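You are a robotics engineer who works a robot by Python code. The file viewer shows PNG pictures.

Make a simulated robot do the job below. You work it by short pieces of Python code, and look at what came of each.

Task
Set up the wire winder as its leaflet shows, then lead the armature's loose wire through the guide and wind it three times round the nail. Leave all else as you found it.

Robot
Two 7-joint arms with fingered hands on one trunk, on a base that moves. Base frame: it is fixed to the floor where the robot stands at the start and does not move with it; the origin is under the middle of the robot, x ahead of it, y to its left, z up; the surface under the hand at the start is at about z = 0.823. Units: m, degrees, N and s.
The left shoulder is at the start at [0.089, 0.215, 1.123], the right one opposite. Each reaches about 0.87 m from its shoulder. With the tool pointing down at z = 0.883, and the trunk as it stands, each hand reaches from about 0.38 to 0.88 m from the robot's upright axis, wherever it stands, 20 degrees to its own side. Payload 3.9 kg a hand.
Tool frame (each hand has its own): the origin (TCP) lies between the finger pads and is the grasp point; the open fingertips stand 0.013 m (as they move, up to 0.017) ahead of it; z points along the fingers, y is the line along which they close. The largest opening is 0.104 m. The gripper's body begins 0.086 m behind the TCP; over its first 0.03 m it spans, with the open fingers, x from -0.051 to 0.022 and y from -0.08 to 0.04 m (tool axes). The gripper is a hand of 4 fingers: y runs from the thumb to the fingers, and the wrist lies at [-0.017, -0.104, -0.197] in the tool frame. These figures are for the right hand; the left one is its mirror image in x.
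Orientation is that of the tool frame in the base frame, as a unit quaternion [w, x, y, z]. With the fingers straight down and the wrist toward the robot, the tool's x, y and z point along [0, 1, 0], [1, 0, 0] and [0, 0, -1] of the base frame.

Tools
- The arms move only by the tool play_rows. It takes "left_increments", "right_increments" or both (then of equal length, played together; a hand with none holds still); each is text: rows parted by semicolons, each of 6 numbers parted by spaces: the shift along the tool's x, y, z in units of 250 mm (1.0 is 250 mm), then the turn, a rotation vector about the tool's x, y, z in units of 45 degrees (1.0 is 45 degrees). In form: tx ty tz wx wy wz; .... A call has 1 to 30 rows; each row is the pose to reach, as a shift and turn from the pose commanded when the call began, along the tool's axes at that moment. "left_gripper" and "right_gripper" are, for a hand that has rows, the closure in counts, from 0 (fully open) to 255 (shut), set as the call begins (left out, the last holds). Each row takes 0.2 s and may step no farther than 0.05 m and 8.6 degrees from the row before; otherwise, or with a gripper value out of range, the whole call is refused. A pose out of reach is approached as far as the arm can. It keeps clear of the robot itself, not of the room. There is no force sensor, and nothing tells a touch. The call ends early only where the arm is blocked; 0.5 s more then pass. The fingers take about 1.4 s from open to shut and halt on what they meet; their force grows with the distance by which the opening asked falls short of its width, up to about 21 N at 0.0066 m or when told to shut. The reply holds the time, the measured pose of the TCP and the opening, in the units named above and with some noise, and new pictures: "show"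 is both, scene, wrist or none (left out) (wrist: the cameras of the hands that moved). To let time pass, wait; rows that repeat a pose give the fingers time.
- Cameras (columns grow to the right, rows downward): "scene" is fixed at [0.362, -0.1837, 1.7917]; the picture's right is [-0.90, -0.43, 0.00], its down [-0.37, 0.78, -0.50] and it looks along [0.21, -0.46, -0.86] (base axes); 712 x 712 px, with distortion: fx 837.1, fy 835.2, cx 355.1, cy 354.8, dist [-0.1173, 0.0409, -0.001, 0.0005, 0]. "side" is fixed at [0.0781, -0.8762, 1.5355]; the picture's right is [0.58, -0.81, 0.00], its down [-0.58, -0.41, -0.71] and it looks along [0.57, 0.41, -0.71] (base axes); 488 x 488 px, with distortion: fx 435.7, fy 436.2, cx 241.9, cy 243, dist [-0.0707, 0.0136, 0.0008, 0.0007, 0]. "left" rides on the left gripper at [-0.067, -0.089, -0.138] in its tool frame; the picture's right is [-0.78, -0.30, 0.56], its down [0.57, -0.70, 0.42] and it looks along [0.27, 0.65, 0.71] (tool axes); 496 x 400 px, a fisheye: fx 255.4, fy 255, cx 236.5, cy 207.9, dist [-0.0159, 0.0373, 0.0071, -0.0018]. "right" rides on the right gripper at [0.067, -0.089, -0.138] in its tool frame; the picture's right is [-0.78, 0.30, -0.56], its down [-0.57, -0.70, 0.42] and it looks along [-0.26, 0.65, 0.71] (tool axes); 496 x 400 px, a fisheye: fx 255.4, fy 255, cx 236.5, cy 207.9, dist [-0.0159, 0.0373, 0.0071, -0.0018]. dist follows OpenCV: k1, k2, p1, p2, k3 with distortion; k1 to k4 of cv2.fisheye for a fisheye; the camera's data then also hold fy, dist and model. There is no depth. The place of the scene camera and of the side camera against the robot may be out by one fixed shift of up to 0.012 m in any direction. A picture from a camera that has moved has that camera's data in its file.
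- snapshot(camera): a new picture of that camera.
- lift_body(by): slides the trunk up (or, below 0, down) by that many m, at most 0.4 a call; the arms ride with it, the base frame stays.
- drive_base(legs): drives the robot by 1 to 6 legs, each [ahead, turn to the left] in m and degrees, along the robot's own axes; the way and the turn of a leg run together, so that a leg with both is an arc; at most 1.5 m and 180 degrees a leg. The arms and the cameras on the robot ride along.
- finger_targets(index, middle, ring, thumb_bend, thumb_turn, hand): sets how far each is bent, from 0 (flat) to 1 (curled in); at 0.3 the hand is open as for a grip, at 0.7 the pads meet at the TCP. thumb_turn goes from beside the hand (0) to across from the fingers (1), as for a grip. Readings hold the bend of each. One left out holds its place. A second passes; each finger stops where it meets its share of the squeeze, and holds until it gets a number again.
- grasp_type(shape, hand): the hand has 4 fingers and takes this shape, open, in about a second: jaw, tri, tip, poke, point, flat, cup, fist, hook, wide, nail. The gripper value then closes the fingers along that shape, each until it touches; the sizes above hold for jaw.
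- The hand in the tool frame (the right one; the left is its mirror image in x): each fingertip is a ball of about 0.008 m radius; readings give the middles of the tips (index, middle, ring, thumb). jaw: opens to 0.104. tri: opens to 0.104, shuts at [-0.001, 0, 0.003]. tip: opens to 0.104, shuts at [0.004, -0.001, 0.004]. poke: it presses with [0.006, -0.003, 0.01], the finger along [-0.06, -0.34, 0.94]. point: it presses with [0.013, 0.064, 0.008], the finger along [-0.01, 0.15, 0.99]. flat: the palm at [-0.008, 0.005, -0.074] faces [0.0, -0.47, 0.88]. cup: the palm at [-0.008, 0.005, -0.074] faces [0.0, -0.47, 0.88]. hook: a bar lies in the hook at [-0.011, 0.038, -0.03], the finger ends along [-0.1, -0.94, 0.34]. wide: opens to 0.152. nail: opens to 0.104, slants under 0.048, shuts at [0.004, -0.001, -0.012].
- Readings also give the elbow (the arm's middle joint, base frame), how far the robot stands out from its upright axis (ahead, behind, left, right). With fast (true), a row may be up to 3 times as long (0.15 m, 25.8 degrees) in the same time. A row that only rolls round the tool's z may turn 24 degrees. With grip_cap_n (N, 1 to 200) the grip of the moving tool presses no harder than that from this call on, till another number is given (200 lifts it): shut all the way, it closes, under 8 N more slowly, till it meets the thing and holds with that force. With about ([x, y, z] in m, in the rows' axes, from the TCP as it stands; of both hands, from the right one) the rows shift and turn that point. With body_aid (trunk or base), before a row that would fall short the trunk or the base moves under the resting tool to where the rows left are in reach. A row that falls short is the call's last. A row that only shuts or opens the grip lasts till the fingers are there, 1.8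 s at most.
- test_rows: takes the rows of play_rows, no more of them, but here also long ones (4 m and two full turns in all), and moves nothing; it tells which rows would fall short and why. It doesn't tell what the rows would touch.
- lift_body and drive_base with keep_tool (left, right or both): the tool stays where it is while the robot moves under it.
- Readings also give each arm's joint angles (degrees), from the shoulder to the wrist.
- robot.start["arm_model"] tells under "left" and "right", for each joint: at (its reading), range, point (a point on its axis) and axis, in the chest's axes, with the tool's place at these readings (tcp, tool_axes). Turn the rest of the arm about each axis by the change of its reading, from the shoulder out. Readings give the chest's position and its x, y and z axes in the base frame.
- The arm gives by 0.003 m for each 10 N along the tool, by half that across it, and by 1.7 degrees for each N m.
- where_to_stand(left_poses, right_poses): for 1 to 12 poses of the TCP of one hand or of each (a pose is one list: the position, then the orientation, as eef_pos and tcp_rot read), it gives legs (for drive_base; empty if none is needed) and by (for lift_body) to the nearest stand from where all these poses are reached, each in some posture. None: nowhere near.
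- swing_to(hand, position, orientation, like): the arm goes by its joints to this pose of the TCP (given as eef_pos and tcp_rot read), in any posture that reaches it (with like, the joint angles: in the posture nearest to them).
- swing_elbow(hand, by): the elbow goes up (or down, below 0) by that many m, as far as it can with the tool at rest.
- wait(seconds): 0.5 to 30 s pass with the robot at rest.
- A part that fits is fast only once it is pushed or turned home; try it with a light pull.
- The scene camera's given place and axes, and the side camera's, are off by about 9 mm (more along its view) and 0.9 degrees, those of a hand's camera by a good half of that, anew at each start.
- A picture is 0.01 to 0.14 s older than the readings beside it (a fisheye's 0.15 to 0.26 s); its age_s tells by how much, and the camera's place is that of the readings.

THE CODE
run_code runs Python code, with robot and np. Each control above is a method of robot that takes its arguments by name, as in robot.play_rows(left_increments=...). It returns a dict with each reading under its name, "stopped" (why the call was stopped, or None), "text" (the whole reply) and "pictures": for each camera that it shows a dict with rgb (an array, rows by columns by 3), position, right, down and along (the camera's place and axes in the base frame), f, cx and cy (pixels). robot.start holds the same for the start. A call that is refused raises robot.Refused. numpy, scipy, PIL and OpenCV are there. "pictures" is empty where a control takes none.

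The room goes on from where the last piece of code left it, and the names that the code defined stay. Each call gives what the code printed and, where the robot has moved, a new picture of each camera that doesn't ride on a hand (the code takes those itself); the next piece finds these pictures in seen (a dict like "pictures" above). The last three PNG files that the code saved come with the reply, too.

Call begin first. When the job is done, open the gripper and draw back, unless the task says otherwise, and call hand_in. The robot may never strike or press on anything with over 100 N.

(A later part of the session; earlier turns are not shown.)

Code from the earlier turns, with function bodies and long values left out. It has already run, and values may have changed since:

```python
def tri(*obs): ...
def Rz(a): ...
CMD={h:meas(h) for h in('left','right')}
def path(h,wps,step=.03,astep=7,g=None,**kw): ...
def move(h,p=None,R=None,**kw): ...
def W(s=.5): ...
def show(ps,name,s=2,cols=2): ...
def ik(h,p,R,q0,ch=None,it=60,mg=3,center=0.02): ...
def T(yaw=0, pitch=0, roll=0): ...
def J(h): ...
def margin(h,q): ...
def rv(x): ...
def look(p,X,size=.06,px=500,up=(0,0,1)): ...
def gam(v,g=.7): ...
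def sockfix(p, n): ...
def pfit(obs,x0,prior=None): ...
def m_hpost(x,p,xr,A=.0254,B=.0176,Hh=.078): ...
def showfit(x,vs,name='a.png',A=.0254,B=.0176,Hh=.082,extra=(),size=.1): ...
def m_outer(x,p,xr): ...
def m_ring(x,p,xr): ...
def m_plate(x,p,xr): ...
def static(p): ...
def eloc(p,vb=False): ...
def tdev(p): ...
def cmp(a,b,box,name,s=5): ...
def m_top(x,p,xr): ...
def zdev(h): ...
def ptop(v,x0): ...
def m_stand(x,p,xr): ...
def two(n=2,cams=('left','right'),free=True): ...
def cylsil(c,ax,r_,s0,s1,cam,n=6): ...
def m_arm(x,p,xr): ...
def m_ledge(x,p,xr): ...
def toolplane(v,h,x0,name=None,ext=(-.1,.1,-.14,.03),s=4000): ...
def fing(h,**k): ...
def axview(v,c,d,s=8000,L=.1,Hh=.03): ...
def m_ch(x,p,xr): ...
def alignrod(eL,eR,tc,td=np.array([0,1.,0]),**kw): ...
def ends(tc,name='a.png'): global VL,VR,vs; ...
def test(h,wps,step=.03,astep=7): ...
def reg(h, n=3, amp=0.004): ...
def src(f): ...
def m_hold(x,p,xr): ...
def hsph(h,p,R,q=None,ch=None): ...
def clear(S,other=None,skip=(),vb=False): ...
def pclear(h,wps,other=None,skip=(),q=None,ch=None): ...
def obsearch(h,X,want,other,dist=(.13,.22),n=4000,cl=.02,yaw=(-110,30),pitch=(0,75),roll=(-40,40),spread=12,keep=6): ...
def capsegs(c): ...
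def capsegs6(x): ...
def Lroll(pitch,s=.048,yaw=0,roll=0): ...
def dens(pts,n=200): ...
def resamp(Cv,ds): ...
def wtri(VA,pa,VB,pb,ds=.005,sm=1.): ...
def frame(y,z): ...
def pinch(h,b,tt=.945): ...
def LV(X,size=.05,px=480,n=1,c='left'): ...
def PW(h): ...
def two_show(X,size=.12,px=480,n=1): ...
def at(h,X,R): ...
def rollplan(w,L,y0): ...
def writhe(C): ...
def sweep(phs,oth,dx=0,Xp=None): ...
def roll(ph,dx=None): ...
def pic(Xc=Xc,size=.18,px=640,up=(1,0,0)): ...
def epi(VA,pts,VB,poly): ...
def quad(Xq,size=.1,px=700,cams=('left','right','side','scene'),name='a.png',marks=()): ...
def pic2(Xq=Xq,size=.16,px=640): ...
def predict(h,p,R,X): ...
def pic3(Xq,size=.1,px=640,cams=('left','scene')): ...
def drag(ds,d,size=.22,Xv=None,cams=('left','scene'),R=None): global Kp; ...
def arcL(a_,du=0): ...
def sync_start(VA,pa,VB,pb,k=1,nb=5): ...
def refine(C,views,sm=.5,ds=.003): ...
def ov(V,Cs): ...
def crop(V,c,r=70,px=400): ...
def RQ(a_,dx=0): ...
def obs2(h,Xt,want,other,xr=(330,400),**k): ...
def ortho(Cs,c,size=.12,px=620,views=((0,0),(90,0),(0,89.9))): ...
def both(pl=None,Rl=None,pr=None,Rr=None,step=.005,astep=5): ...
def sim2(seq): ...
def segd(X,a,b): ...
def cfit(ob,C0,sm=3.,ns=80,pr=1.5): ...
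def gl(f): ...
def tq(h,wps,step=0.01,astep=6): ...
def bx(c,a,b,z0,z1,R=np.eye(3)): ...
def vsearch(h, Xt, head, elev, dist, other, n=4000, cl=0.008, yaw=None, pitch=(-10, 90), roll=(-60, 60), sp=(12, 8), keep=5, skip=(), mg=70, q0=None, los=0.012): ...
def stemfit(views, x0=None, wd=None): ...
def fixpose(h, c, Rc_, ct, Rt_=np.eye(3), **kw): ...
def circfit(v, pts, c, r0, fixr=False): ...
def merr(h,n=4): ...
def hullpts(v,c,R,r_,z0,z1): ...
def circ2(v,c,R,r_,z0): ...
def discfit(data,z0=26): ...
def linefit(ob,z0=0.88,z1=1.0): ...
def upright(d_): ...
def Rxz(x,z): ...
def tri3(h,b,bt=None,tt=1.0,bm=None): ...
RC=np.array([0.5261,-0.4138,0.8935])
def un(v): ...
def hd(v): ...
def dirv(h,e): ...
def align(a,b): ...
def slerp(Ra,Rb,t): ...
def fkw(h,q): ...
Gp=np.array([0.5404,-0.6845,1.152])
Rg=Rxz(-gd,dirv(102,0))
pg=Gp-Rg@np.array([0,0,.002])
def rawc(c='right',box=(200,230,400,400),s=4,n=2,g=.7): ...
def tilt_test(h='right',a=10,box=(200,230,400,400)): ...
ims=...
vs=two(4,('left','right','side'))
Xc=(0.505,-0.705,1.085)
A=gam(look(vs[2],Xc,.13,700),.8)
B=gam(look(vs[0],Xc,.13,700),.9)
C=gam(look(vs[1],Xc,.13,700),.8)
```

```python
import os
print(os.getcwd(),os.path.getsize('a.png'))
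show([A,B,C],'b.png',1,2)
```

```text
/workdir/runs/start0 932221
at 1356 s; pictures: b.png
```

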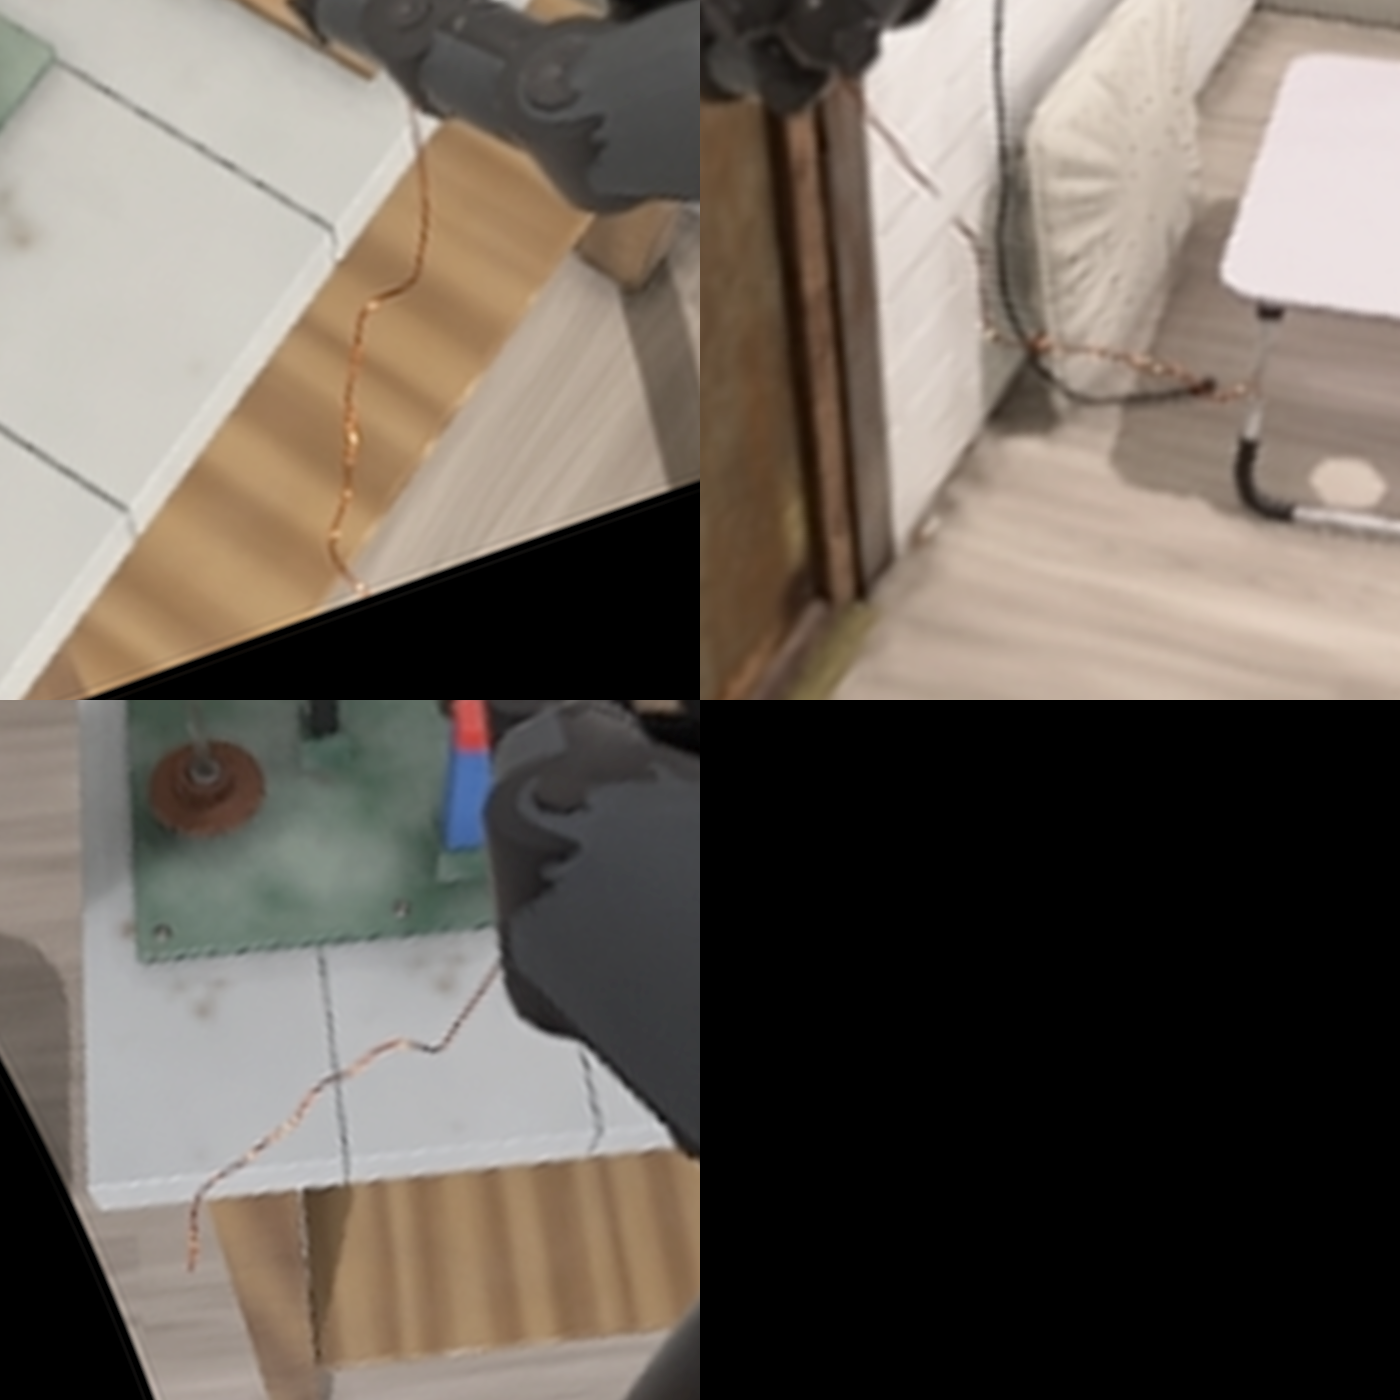

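```python
pB=[(140,85),(172,120),(235,190),(268,235),(279,275),(278,310),(288,330),(340,343),(400,352),(445,362),(480,378),(515,392),(535,392),(555,385)]
pC=[(498,265),(468,305),(440,347),(425,348),(403,343),(375,355),(345,373),(320,388),(298,418),(270,440),(235,465),(205,490),(196,505),(194,540),(191,572)]
print(tri((B,np.array([555,385.])),(C,np.array([191,572.]))))
r=epi(C,pC,B,pB)
```

```text
(array([ 0.4719, -0.7371,  1.0631]), array([0.0007, 0.0007]))
(498, 265) [((228, 182), [0.5292, -0.7072, 1.1147])]
(468, 305) [((258, 219), [0.5246, -0.7096, 1.1066])]
(440, 347) [((277, 297), [0.521, -0.7091, 1.0905])]
(425, 348) [((284, 325), [0.5188, -0.7068, 1.0861])]
(403, 343) [((299, 337), [0.515, -0.705, 1.0854])]
(375, 355) [((328, 342), [0.5097, -0.7064, 1.0845])]
(345, 373) [((363, 346), [0.5037, -0.709, 1.0836])]
(320, 388) [((391, 350), [0.4988, -0.711, 1.0824])]
(298, 418) [((421, 356), [0.4942, -0.7152, 1.0794])]
(270, 440) [((453, 365), [0.4886, -0.7179, 1.0768])]
(235, 465) [((492, 384), [0.4815, -0.7204, 1.0724])]
(205, 490) [((526, 393), [0.4753, -0.7237, 1.0696])]
(196, 505) [((539, 391), [0.4734, -0.7262, 1.0688])]
(194, 540) [((551, 387), [0.4724, -0.732, 1.0659])]
(191, 572) []
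at 1356 s; pictures: none, as the robot has not moved
```

```python
E=np.array([x[0] for x in r[:-1]]+[[0.4719,-0.7371,1.0631]])
pr,Rr=CMD['right'];ET=(E-pr)@Rr;print(ET.round(4))
Hh,E1,tip=E[4],E[11],E[-1];s0=un(E1-Hh);print(hd(s0),hd(tip-E1))
Kp=np.array([0.540,-0.669,1.182]);up_=un(Kp-np.array([0.5182,-0.617,1.2213]))
res=[]
for sh in(150,160,170):
    for se in(-15,-22,-30):
      for psi in(0,15,30,45):
        s1=dirv(sh,se);Q0=align(dirv(sh,hd(s0)[1]),s1)@Rz(sh-hd(s0)[0]);Q=rv(s1*np.radians(psi))@Q0
        o=[]
        for an,off in((tip,[0.015,0,0.004]),(E1,[0,0,0]),(Hh,[0,0,0])):
            t=RC+off-Q@an;p=Q@pr+t;R=Q@Rr
            c=clear(hsph('right',p,R));o.append((c[0],c[1],p,R))
        c=min(o,key=lambda x:x[0])
        q,e=ik('right',o[0][2],o[0][3],np.array([25,1,-21,100,4,-72,84.]),it=80)
        res.append((float(round(c[0],3)),c[1],sh,se,psi,round(margin('right',q)),np.round(q).tolist(),np.round(o[2][2],3).tolist(),'z',hd(o[2][3][:,2]).tolist(),'tip',hd(Q@(tip-E1)).tolist(),'up',hd(Q@up_).tolist()))
for x in sorted(res,reverse=True)[:26]:print(x)
```

```text
[[-0.0438 -0.0099  0.002 ]
 [-0.0525 -0.0136  0.0039]
 [-0.0673 -0.0146  0.0111]
 [-0.0706 -0.0155  0.0153]
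 [-0.0707 -0.0187  0.0182]
 [-0.0724 -0.0241  0.0185]
 [-0.0747 -0.0303  0.018 ]
 [-0.0768 -0.0352  0.0179]
 [-0.0815 -0.0401  0.0163]
 [-0.0852 -0.0457  0.0162]
 [-0.0907 -0.0524  0.0173]
 [-0.0949 -0.0586  0.0169]
 [-0.0967 -0.0609  0.0155]
 [-0.1017 -0.0626  0.0115]
 [-0.1063 -0.0637  0.0081]]
[205. -20.] [256. -25.]
(0.017, 'nail', 160, -22, 45, 24, [35.0, 1.0, -38.0, 85.0, -26.0, -87.0, 102.0], [0.573, -0.388, 0.947], 'z', [25.0, -59.0], 'tip', [200.0, 4.0], 'up', [233.0, 6.0])
(0.016, 'arm', 150, -22, 45, 20, [36.0, -3.0, -36.0, 80.0, -32.0, -92.0, 108.0], [0.576, -0.397, 0.947], 'z', [15.0, -59.0], 'tip', [190.0, 4.0], 'up', [223.0, 6.0])
(0.015, 'nail', 150, -30, 45, 20, [33.0, -3.0, -39.0, 81.0, -41.0, -90.0, 110.0], [0.57, -0.393, 0.951], 'z', [7.0, -53.0], 'tip', [190.0, -2.0], 'up', [223.0, 4.0])
(0.013, 'nail', 170, -22, 45, 27, [34.0, 4.0, -40.0, 89.0, -20.0, -81.0, 96.0], [0.567, -0.381, 0.947], 'z', [35.0, -59.0], 'tip', [210.0, 4.0], 'up', [243.0, 6.0])
(0.013, 'nail', 160, -30, 45, 23, [31.0, 0.0, -41.0, 87.0, -36.0, -84.0, 104.0], [0.565, -0.386, 0.951], 'z', [17.0, -53.0], 'tip', [200.0, -2.0], 'up', [233.0, 4.0])
(0.012, 'arm', 170, -15, 45, 27, [38.0, 4.0, -38.0, 86.0, -12.0, -84.0, 95.0], [0.574, -0.382, 0.942], 'z', [45.0, -63.0], 'tip', [210.0, 9.0], 'up', [244.0, 8.0])
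(0.012, 'arm', 160, -15, 45, 24, [38.0, 1.0, -36.0, 82.0, -18.0, -89.0, 101.0], [0.578, -0.39, 0.942], 'z', [35.0, -63.0], 'tip', [200.0, 9.0], 'up', [234.0, 8.0])
(0.011, 'arm', 150, -15, 45, 21, [39.0, -2.0, -34.0, 78.0, -23.0, -93.0, 106.0], [0.582, -0.4, 0.942], 'z', [25.0, -63.0], 'tip', [190.0, 9.0], 'up', [224.0, 8.0])
(0.008, 'postR', 170, -22, 0, 34, [14.0, 11.0, -23.0, 107.0, 14.0, -46.0, 85.0], [0.554, -0.416, 0.963], 'z', [70.0, -21.0], 'tip', [221.0, -26.0], 'up', [259.0, -35.0])
(0.008, 'nail', 170, -15, 30, 31, [31.0, 8.0, -33.0, 95.0, -5.0, -74.0, 95.0], [0.569, -0.392, 0.951], 'z', [59.0, -50.0], 'tip', [215.0, -1.0], 'up', [248.0, -6.0])
(0.007, 'nail', 170, -15, 15, 33, [24.0, 10.0, -27.0, 102.0, 5.0, -63.0, 92.0], [0.566, -0.404, 0.957], 'z', [67.0, -36.0], 'tip', [218.0, -11.0], 'up', [251.0, -20.0])
(0.007, 'nail', 170, -30, 45, 27, [30.0, 4.0, -42.0, 92.0, -30.0, -77.0, 99.0], [0.56, -0.379, 0.951], 'z', [27.0, -53.0], 'tip', [210.0, -2.0], 'up', [243.0, 4.0])
(0.006, 'nail', 160, -15, 30, 28, [30.0, 5.0, -33.0, 94.0, -13.0, -79.0, 102.0], [0.573, -0.4, 0.951], 'z', [49.0, -50.0], 'tip', [205.0, -1.0], 'up', [238.0, -6.0])
(0.004, 'nail', 150, -15, 30, 25, [29.0, 2.0, -32.0, 92.0, -21.0, -83.0, 108.0], [0.574, -0.408, 0.951], 'z', [39.0, -50.0], 'tip', [195.0, -1.0], 'up', [228.0, -6.0])
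(0.002, 'nail', 160, -22, 0, 30, [11.0, 7.0, -25.0, 108.0, -3.0, -46.0, 97.0], [0.553, -0.421, 0.963], 'z', [60.0, -21.0], 'tip', [211.0, -26.0], 'up', [249.0, -35.0])
(0.001, 'nail', 170, -30, 0, 33, [10.0, 10.0, -25.0, 110.0, 9.0, -39.0, 83.0], [0.545, -0.415, 0.967], 'z', [67.0, -19.0], 'tip', [225.0, -31.0], 'up', [265.0, -35.0])
(-0.0, 'postR', 170, -15, 0, 34, [18.0, 11.0, -21.0, 104.0, 19.0, -52.0, 86.0], [0.563, -0.418, 0.959], 'z', [72.0, -22.0], 'tip', [219.0, -22.0], 'up', [254.0, -35.0])
(-0.001, 'postR', 160, -15, 0, 31, [14.0, 8.0, -23.0, 106.0, 4.0, -52.0, 98.0], [0.561, -0.424, 0.959], 'z', [62.0, -22.0], 'tip', [209.0, -22.0], 'up', [244.0, -35.0])
(-0.001, 'nail', 160, -15, 15, 30, [22.0, 7.0, -28.0, 102.0, -6.0, -66.0, 102.0], [0.567, -0.411, 0.957], 'z', [57.0, -36.0], 'tip', [208.0, -11.0], 'up', [241.0, -20.0])
(-0.001, 'nail', 150, -15, 0, 28, [11.0, 5.0, -25.0, 107.0, -11.0, -54.0, 109.0], [0.559, -0.43, 0.959], 'z', [52.0, -22.0], 'tip', [199.0, -22.0], 'up', [234.0, -35.0])
(-0.001, 'nail', 150, -22, 30, 24, [27.0, 1.0, -35.0, 94.0, -29.0, -81.0, 110.0], [0.568, -0.404, 0.956], 'z', [32.0, -47.0], 'tip', [195.0, -6.0], 'up', [229.0, -7.0])
(-0.002, 'nail', 170, -22, 30, 31, [27.0, 8.0, -35.0, 99.0, -13.0, -70.0, 96.0], [0.562, -0.391, 0.956], 'z', [52.0, -47.0], 'tip', [215.0, -6.0], 'up', [249.0, -7.0])
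(-0.002, 'nail', 170, -22, 15, 32, [20.0, 9.0, -29.0, 105.0, -2.0, -58.0, 92.0], [0.558, -0.403, 0.961], 'z', [62.0, -35.0], 'tip', [219.0, -16.0], 'up', [254.0, -21.0])
(-0.002, 'nail', 160, -22, 30, 28, [27.0, 5.0, -35.0, 97.0, -21.0, -75.0, 103.0], [0.566, -0.397, 0.956], 'z', [42.0, -47.0], 'tip', [205.0, -6.0], 'up', [239.0, -7.0])
(-0.003, 'nail', 160, -30, 0, 29, [7.0, 6.0, -27.0, 109.0, -11.0, -39.0, 97.0], [0.544, -0.418, 0.967], 'z', [57.0, -19.0], 'tip', [215.0, -31.0], 'up', [255.0, -35.0])
(-0.004, 'nail', 150, -30, 30, 24, [24.0, 1.0, -38.0, 95.0, -39.0, -78.0, 112.0], [0.56, -0.4, 0.959], 'z', [25.0, -43.0], 'tip', [196.0, -11.0], 'up', [230.0, -9.0])
at 1356 s; pictures: none, as the robot has not moved
```

```python
tri3('left',.70);tri3('left',.60);W(.5)
pl,Rl=CMD['left']
move('left',pl-0.06*Rl[:,2],step=.01)
wps=[(np.array([0.52,-0.33,1.18]),slerp(Rl,T(-60,30),.6)),(np.array([0.50,-0.20,1.10]),T(-60,30))]
print(tq('left',wps,step=.02),pclear('left',wps,None))
path('left',wps,step=.025);W(1)
vs=two(2,('left','right'));show([gam(v,.7) for v in vs],'a.png',2,2)
```

```text
tri3 0.7 [[-6.8, 8.3, 4.6], [10.7, 8.4, 4.6], [0.2, -8.9, 3.5]] [0.69, 0.7, 0.95, 0.7, 1.0]
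tri3 0.6 [[-9.1, 20.6, 5.0], [10.7, 20.3, 4.2], [-0.8, -21.4, 3.6]] [0.59, 0.6, 0.95, 0.61, 1.0]
every row is in reach (np.float64(0.163), 'rod1', 'margin', 10, 'err', np.float64(0.0), array([  9.,  56.,  10., 125.,  99., -63., -26.]))
at 1365 s; pictures: scene, side, a.png
```

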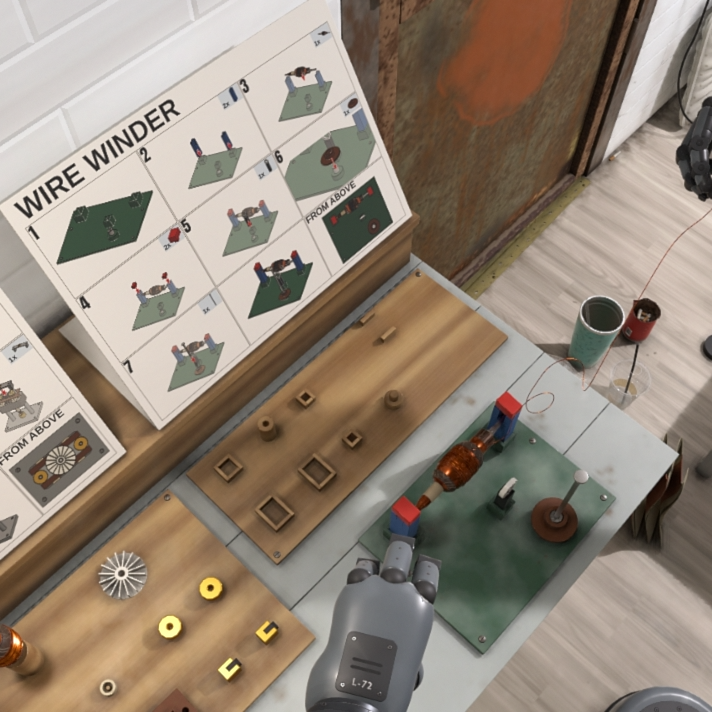

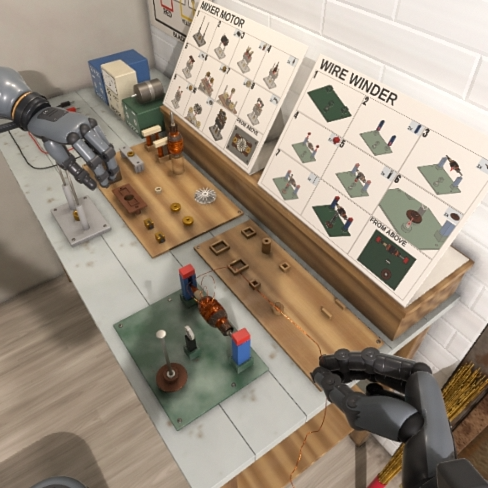

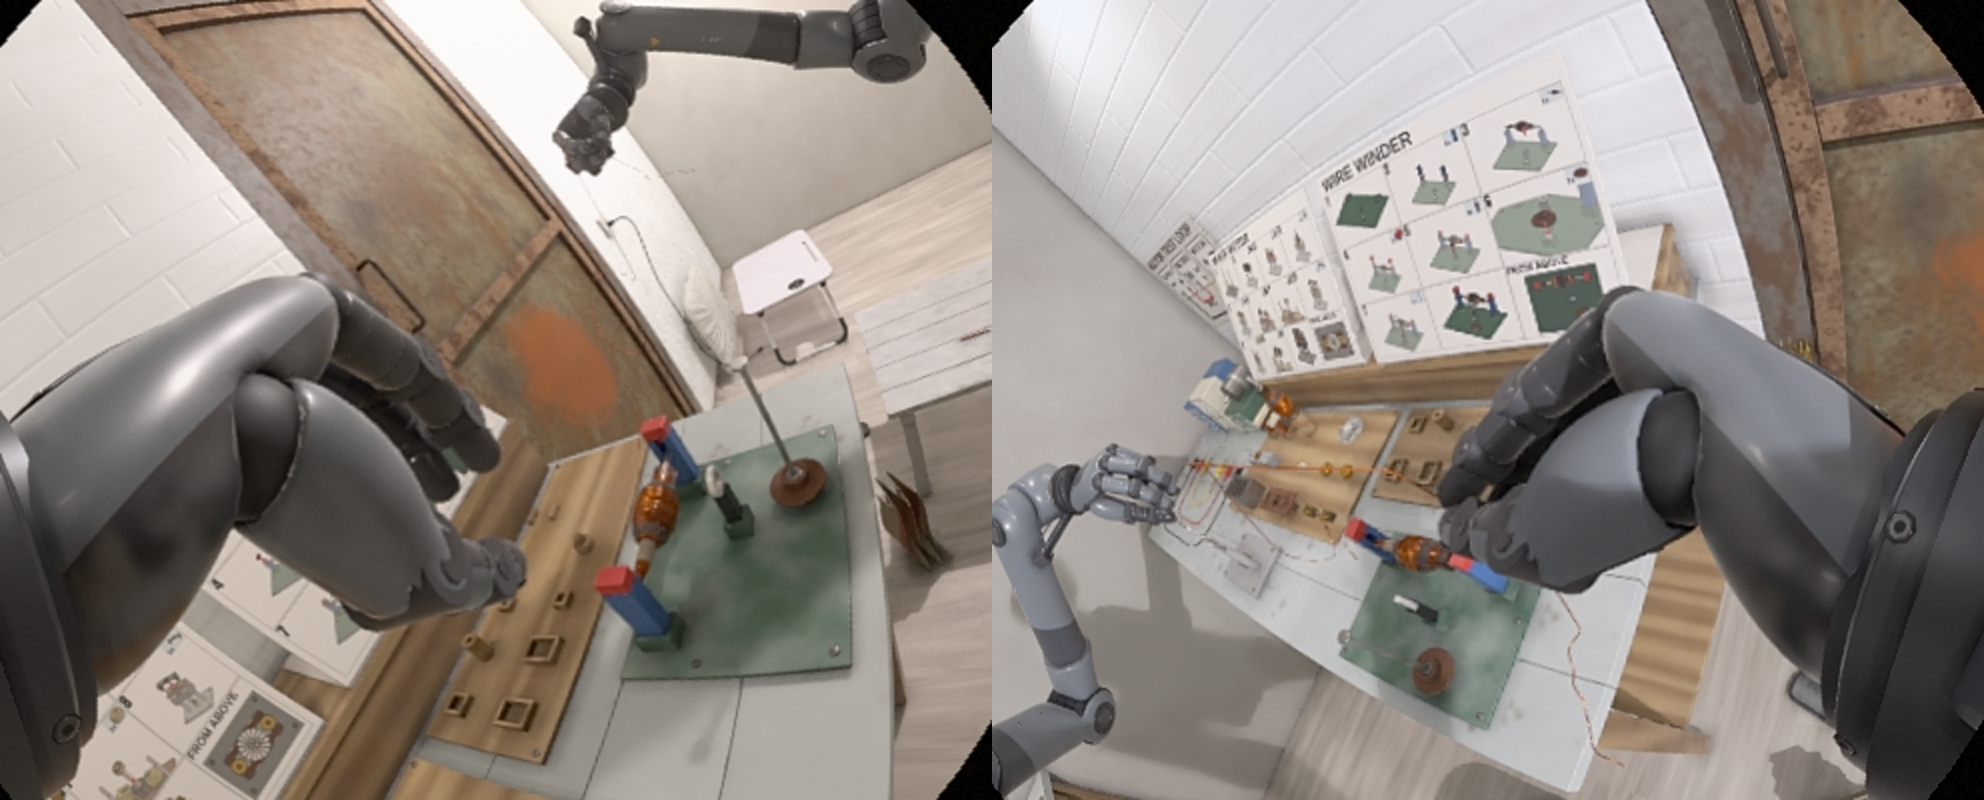

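```python
def Qof(sh,se,psi):
    s1=dirv(sh,se);Q0=align(dirv(sh,hd(s0)[1]),s1)@Rz(sh-hd(s0)[0]);return rv(s1*np.radians(psi))@Q0
RR0=Rr.copy()
RT=Qof(158,-20,45)@RR0
wps=[(np.array([0.60,-0.62,1.19]),slerp(RR0,RT,.4)),(np.array([0.645,-0.52,1.20]),slerp(RR0,RT,.75))]
print(tq('right',wps+[(np.array([0.65,-0.43,1.15]),RT),(np.array([0.65,-0.41,1.02]),RT)],step=.03))
path('right',wps,step=.012,astep=4);W(.5);print(J('right'))
vs=two(2,('left','right'));show([gam(v,.7) for v in vs],'a.png',2,2)
```

```text
code350:4: RuntimeWarning: invalid value encountered in divide
  def un(v): v=np.array(v,float);return v/np.linalg.norm(v)
numpy/linalg/_linalg.py:2431: RuntimeWarning: invalid value encountered in det
  r = _umath_linalg.det(a, signature=signature)
Traceback (most recent call last):
  File "code372", line 6, in <module>
    wps=[(np.array([0.60,-0.62,1.19]),slerp(RR0,RT,.4)),(np.array([0.645,-0.52,1.20]),slerp(RR0,RT,.75))]
                                      ~~~~~^^^^^^^^^^^
  File "code353", line 4, in slerp
    def slerp(Ra,Rb,t): return rv(lg(Rb@Ra.T)*t)@Ra
                                  ~~^^^^^^^^^
  File "code18", line 6, in lg
    def lg(R): return Rot.from_matrix(R).as_rotvec()
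                      ~~~~~~~~~~~~~~~^^^
numpy.linalg.LinAlgError: SVD did not converge
at 1365 s; pictures: none, as the robot has not moved
```

```python
def align(a,b):
    a=un(a);b=un(b);c=np.cross(a,b)
    if np.linalg.norm(c)<1e-9: return np.eye(3)
    return rv(un(c)*np.arccos(np.clip(a@b,-1,1)))
RT=Qof(158,-20,45)@RR0
wps=[(np.array([0.60,-0.62,1.19]),slerp(RR0,RT,.4)),(np.array([0.645,-0.52,1.20]),slerp(RR0,RT,.75))]
print(tq('right',wps+[(np.array([0.65,-0.43,1.15]),RT),(np.array([0.65,-0.41,1.02]),RT)],step=.03))
path('right',wps,step=.012,astep=4);W(.5);print(J('right'))
vs=two(2,('left','right'));show([gam(v,.7) for v in vs],'a.png',2,2)
```

```text
every row is in reach
[60.7, 51.7, -36.4, 111.4, 42.6, -87.8, 105.9]
at 1370 s; pictures: scene, side, a.png
```

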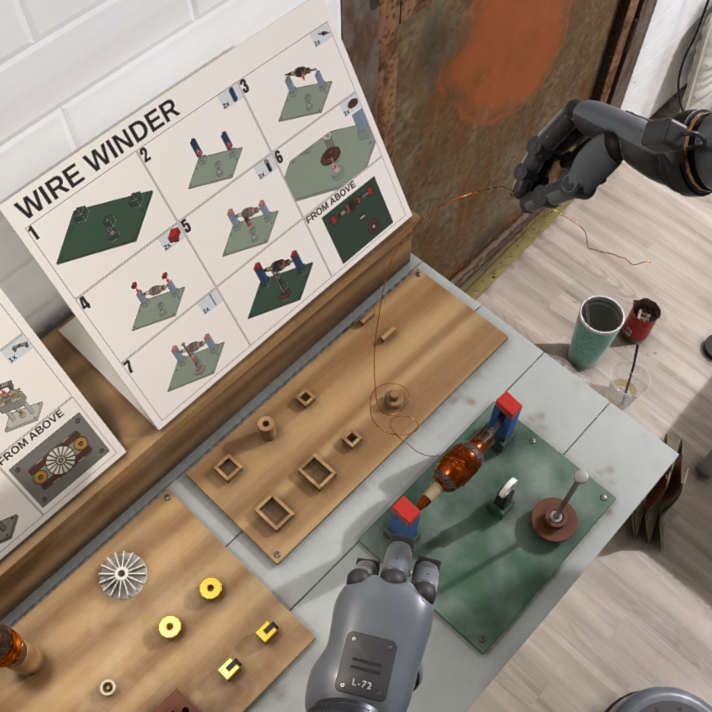

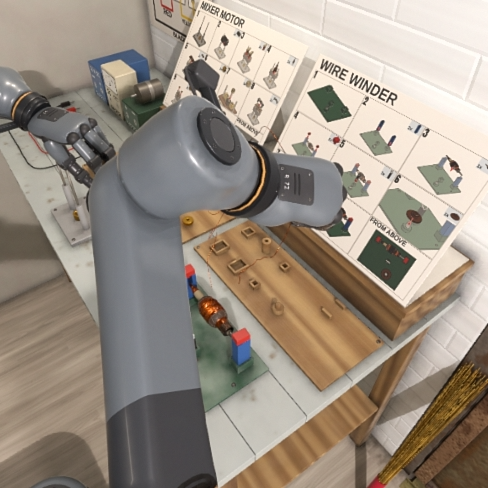

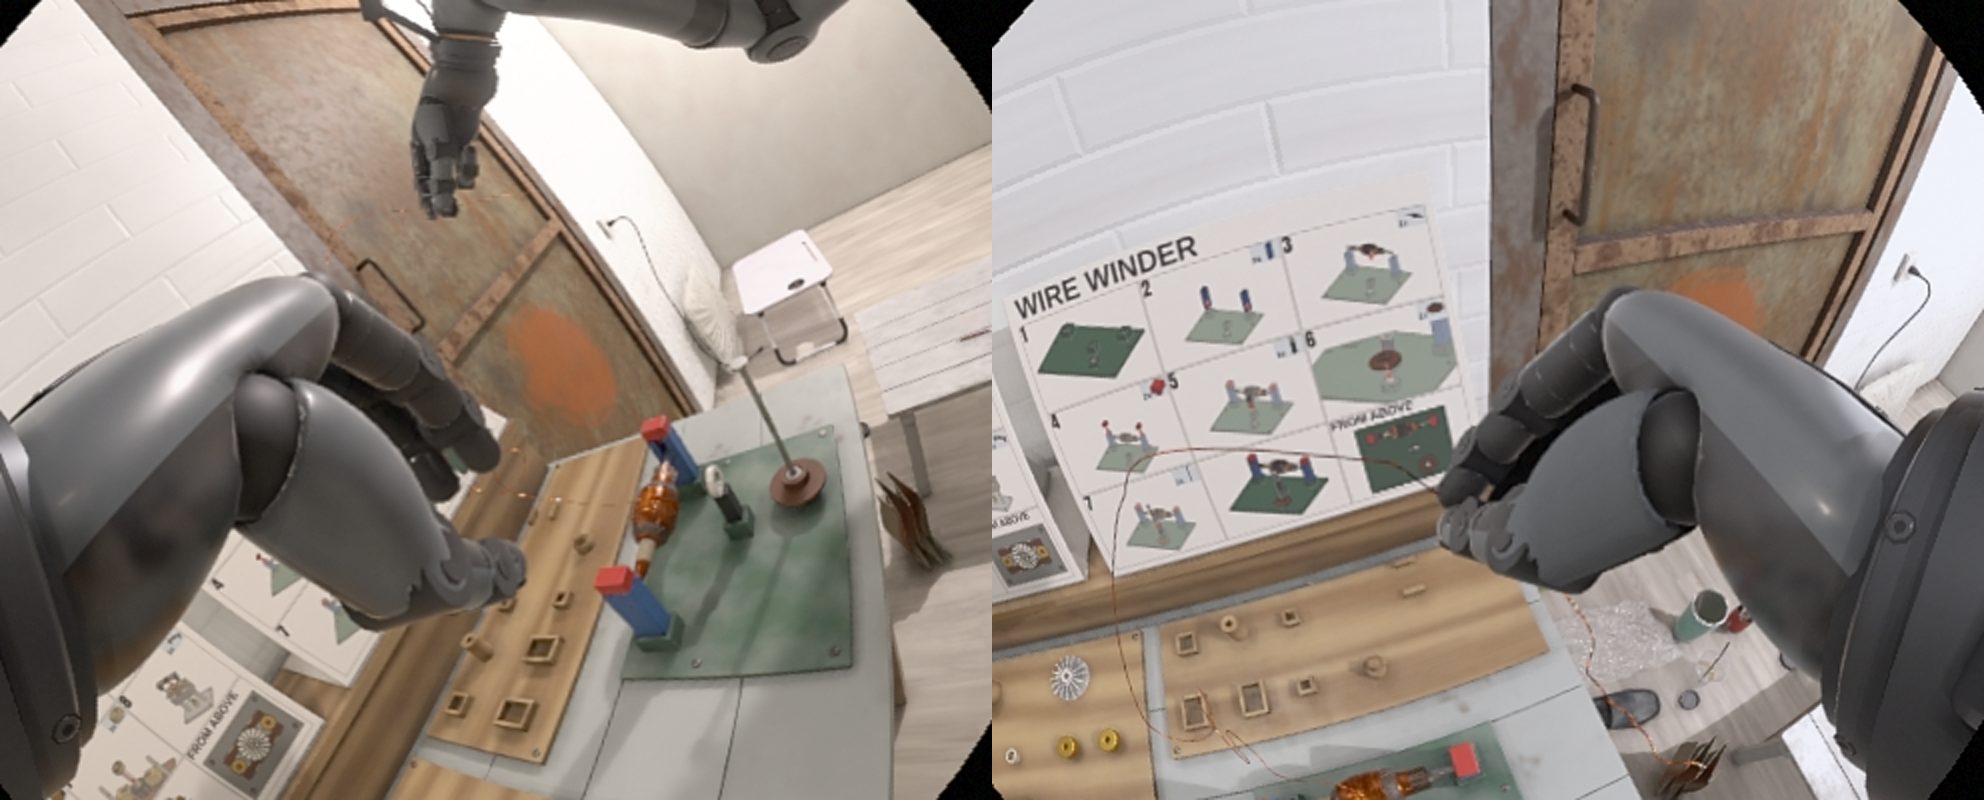

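```python
print((RT@ET[-1]).round(3))
path('right',[(np.array([0.655,-0.50,1.06]),RT)],step=.012,astep=4);W(.5);print(J('right'))
vs=two(2,('left','right'));show([gam(v,.7) for v in vs],'a.png',2,2)
```

```text
[-0.104 -0.012 -0.067]
[59.3, 42.2, -57.2, 105.0, 20.3, -95.0, 122.0]
at 1373 s; pictures: scene, side, a.png
```

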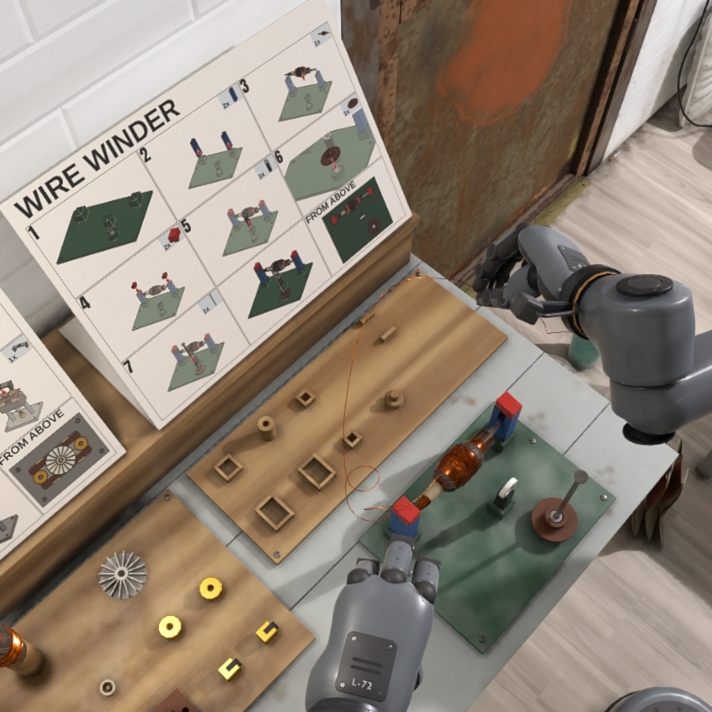

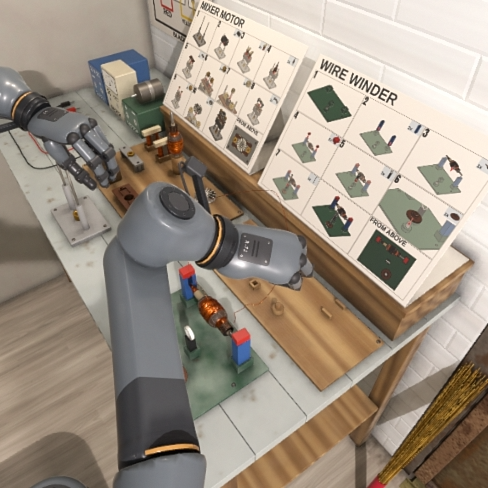

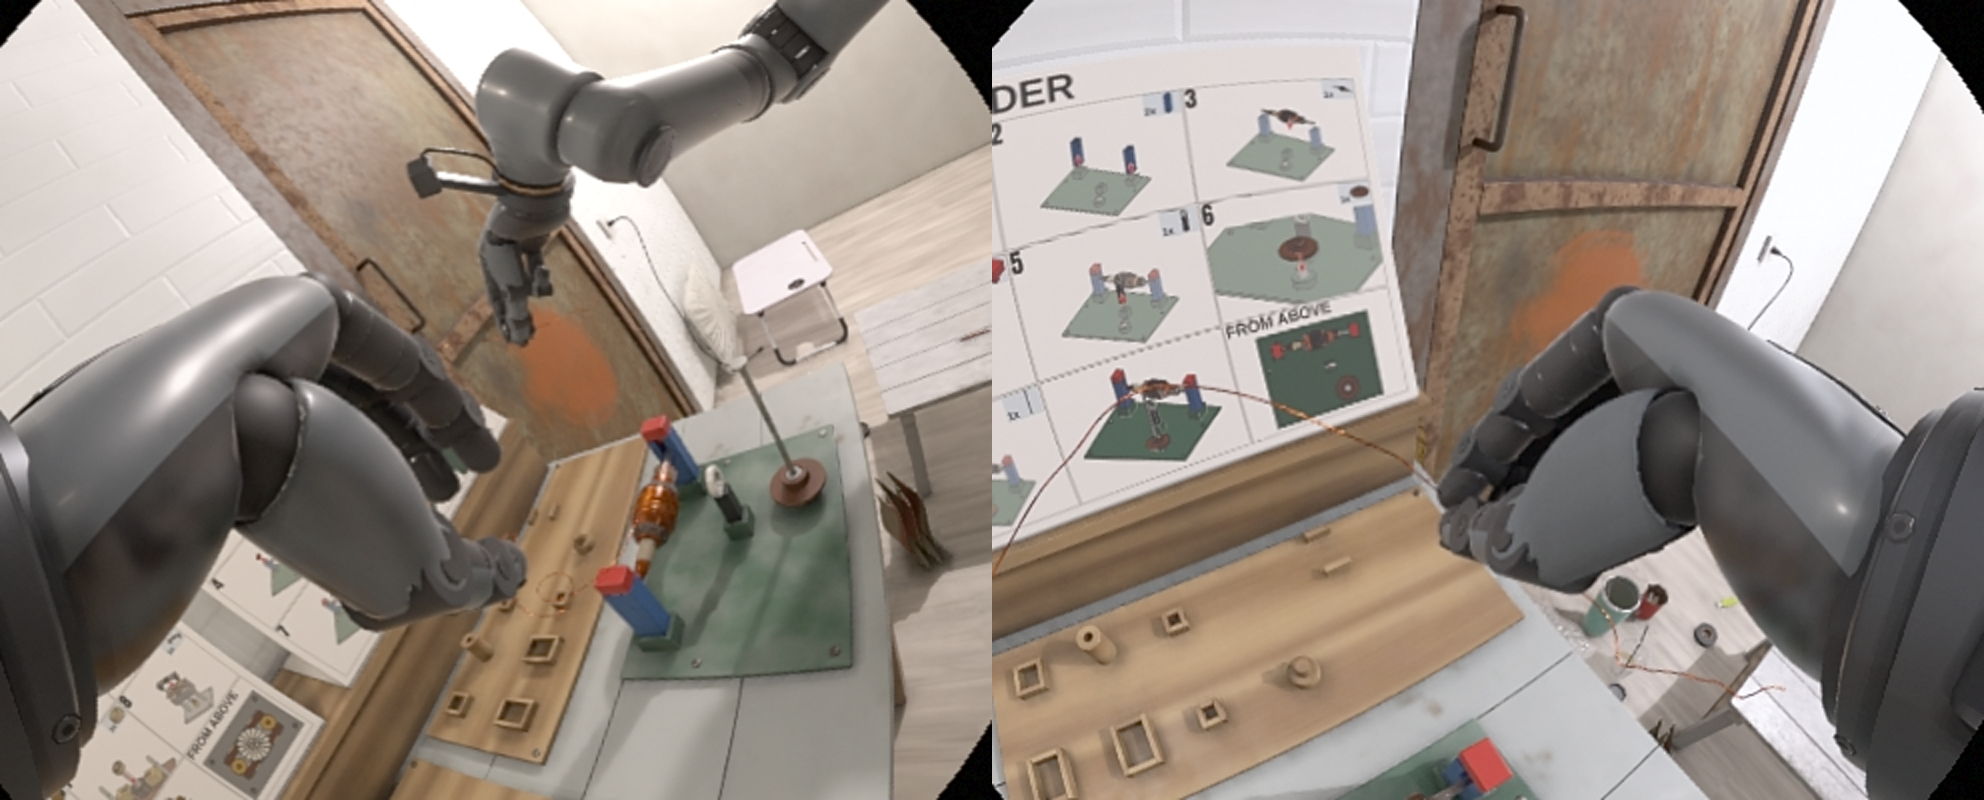

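```python
vs=two(3,('left','right','side','scene'))
Xc=(0.60,-0.52,1.02)
A=gam(look(vs[1],Xc,.18,600),.8);B=gam(look(vs[2],Xc,.18,600),.8);C=gam(look(vs[3],Xc,.18,600),.8)
Xd=(0.63,-0.33,0.93)
show([A,B,C,gam(look(vs[0],Xd,.2,600),.8),gam(look(vs[2],Xd,.25,600),.8),gam(look(vs[3],Xd,.2,600),.8)],'a.png',1,3)
```

```text
at 1373 s; pictures: a.png
```

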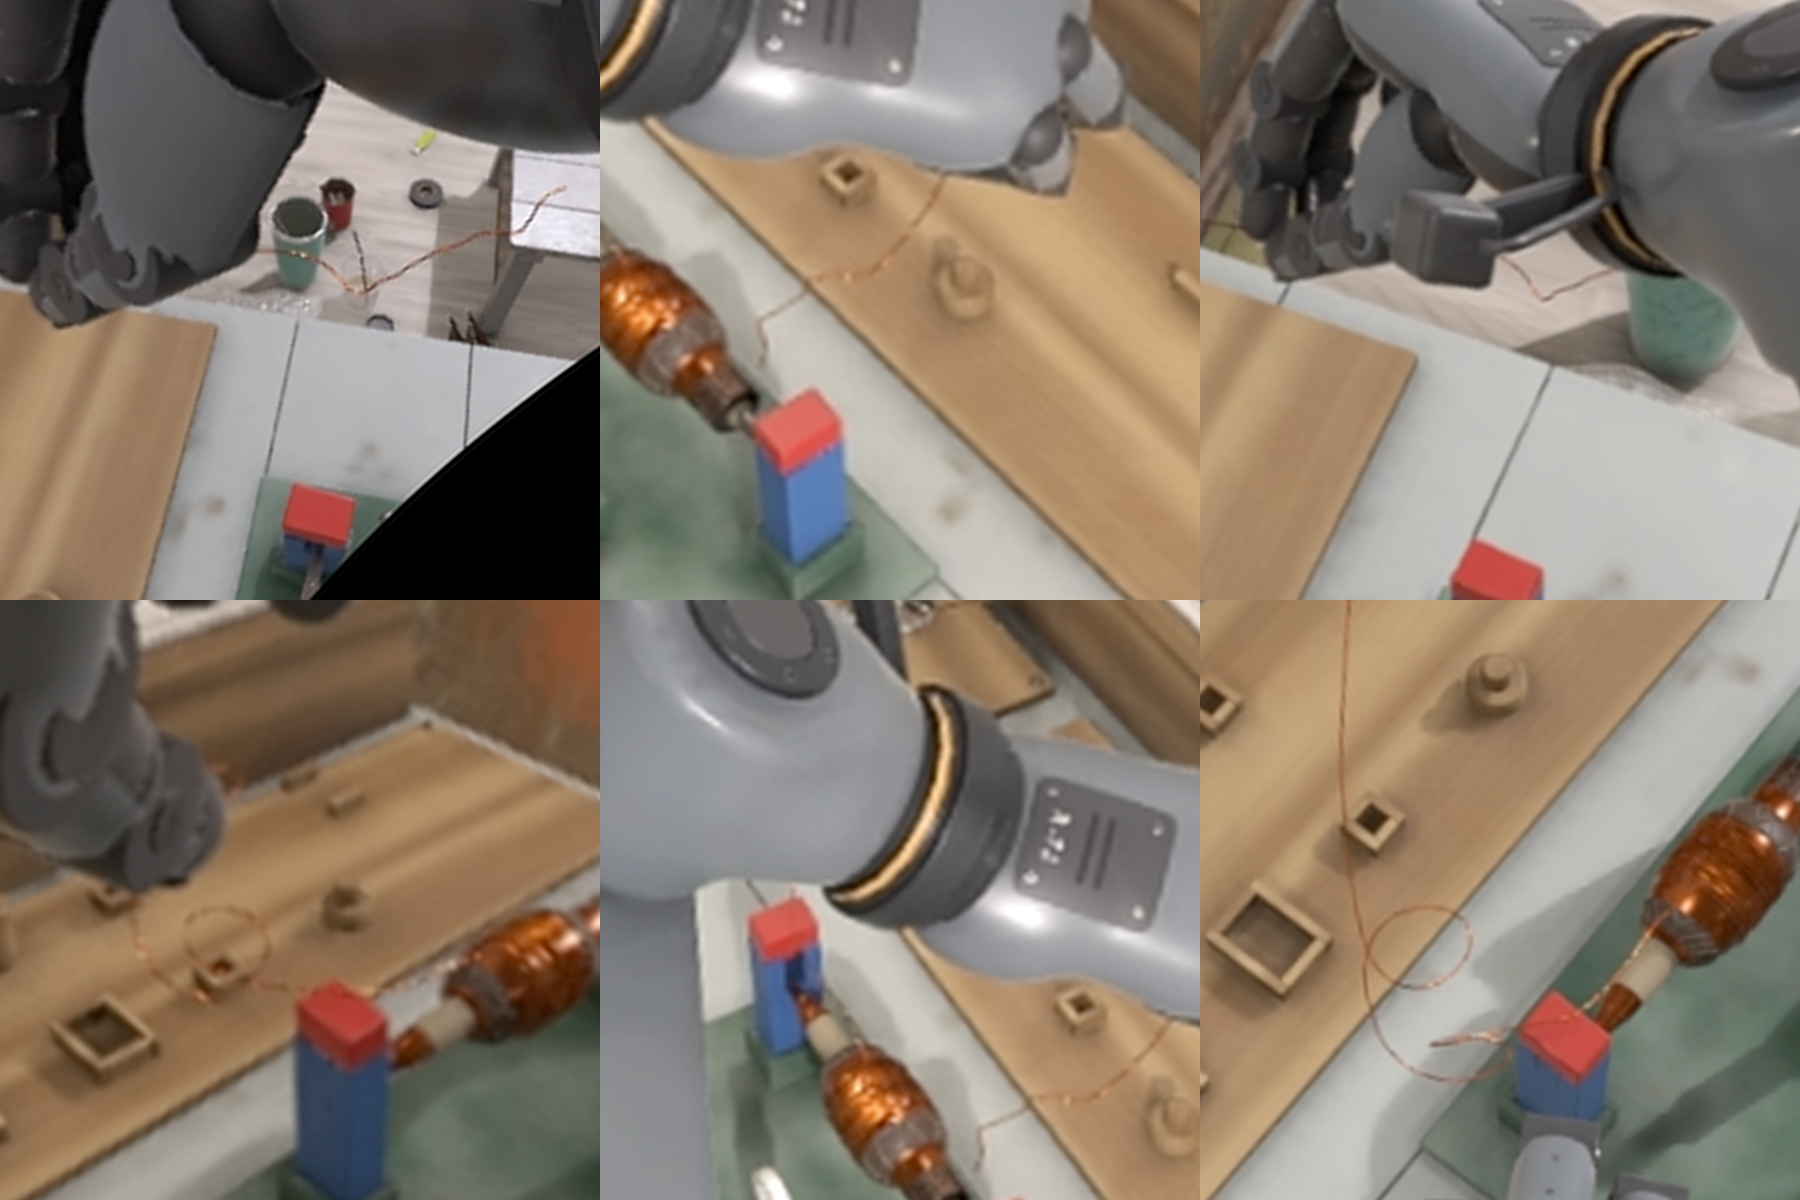

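```python
pA=[(260,252),(305,254),(325,265),(345,288),(362,292),(395,273),(430,253),(470,238),(505,232),(528,225),(548,197),(566,186)]
pB=[(350,165),(345,178),(320,220),(295,250),(272,272),(245,278),(215,285),(190,305),(162,320),(160,340),(166,355),(162,370)]
print(tri((A,np.array([566,186.])),(B,np.array([162,370.]))))
r=epi(A,pA,B,pB)
```

```text
(array([ 0.5359, -0.5385,  1.0649]), array([0.0001, 0.0001]))
(260, 252) [((319, 221), [0.6102, -0.5169, 1.0469])]
(305, 254) [((295, 250), [0.5985, -0.5196, 1.0452])]
(325, 265) [((279, 267), [0.5928, -0.5193, 1.0418])]
(345, 288) [((254, 277), [0.5865, -0.5152, 1.0383])]
(362, 292) [((238, 279), [0.5818, -0.5137, 1.04])]
(395, 273) [((222, 282), [0.5741, -0.5162, 1.0478])]
(430, 253) [((207, 291), [0.5663, -0.5196, 1.0542])]
(470, 238) [((189, 306), [0.5574, -0.5229, 1.0585])]
(505, 232) [((168, 315), [0.5496, -0.5236, 1.062])]
(528, 225) [((159, 331), [0.5442, -0.5265, 1.0623]), ((164, 351), [0.5431, -0.53, 1.0579]), ((167, 358), [0.5426, -0.5314, 1.0562])]
(548, 197) [((159, 334), [0.5413, -0.5308, 1.0686]), ((162, 346), [0.5405, -0.5331, 1.0659]), ((167, 360), [0.5396, -0.5357, 1.0629])]
(566, 186) []
at 1373 s; pictures: none, as the robot has not moved
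```

```python
RT=Qof(170,-20,5)@RR0
print(RT.round(2),(RT@ET[-1]).round(3))
wps=[(np.array([0.65,-0.47,1.06]),slerp(CMD['right'][1],RT,.7)),(np.array([0.635,-0.42,1.04]),RT)]
print(tq('right',wps+[(np.array([0.61,-0.41,0.985]),RT),(np.array([0.557,-0.413,0.961]),RT)],step=.02))
print(pclear('right',wps,hsph('left',*CMD['left'],J('left'))))
path('right',wps,step=.01,astep=4);W(.5);print(J('right'))
vs=two(2,('left','right'));show([gam(v,.7) for v in vs],'a.png',2,2)
```

```text
[[ 0.29  0.9   0.33]
 [ 0.35 -0.42  0.84]
 [ 0.89 -0.13 -0.44]] [-0.086 -0.003 -0.09 ]
every row is in reach
(np.float64(0.088), 'postR', 'margin', 27, 'err', np.float64(0.0), array([ 25.,  24., -29., 110.,  16., -55., 101.]))
[36.9, 44.7, -46.9, 110.5, 16.7, -45.3, 125.9]
at 1377 s; pictures: scene, side, a.png
```

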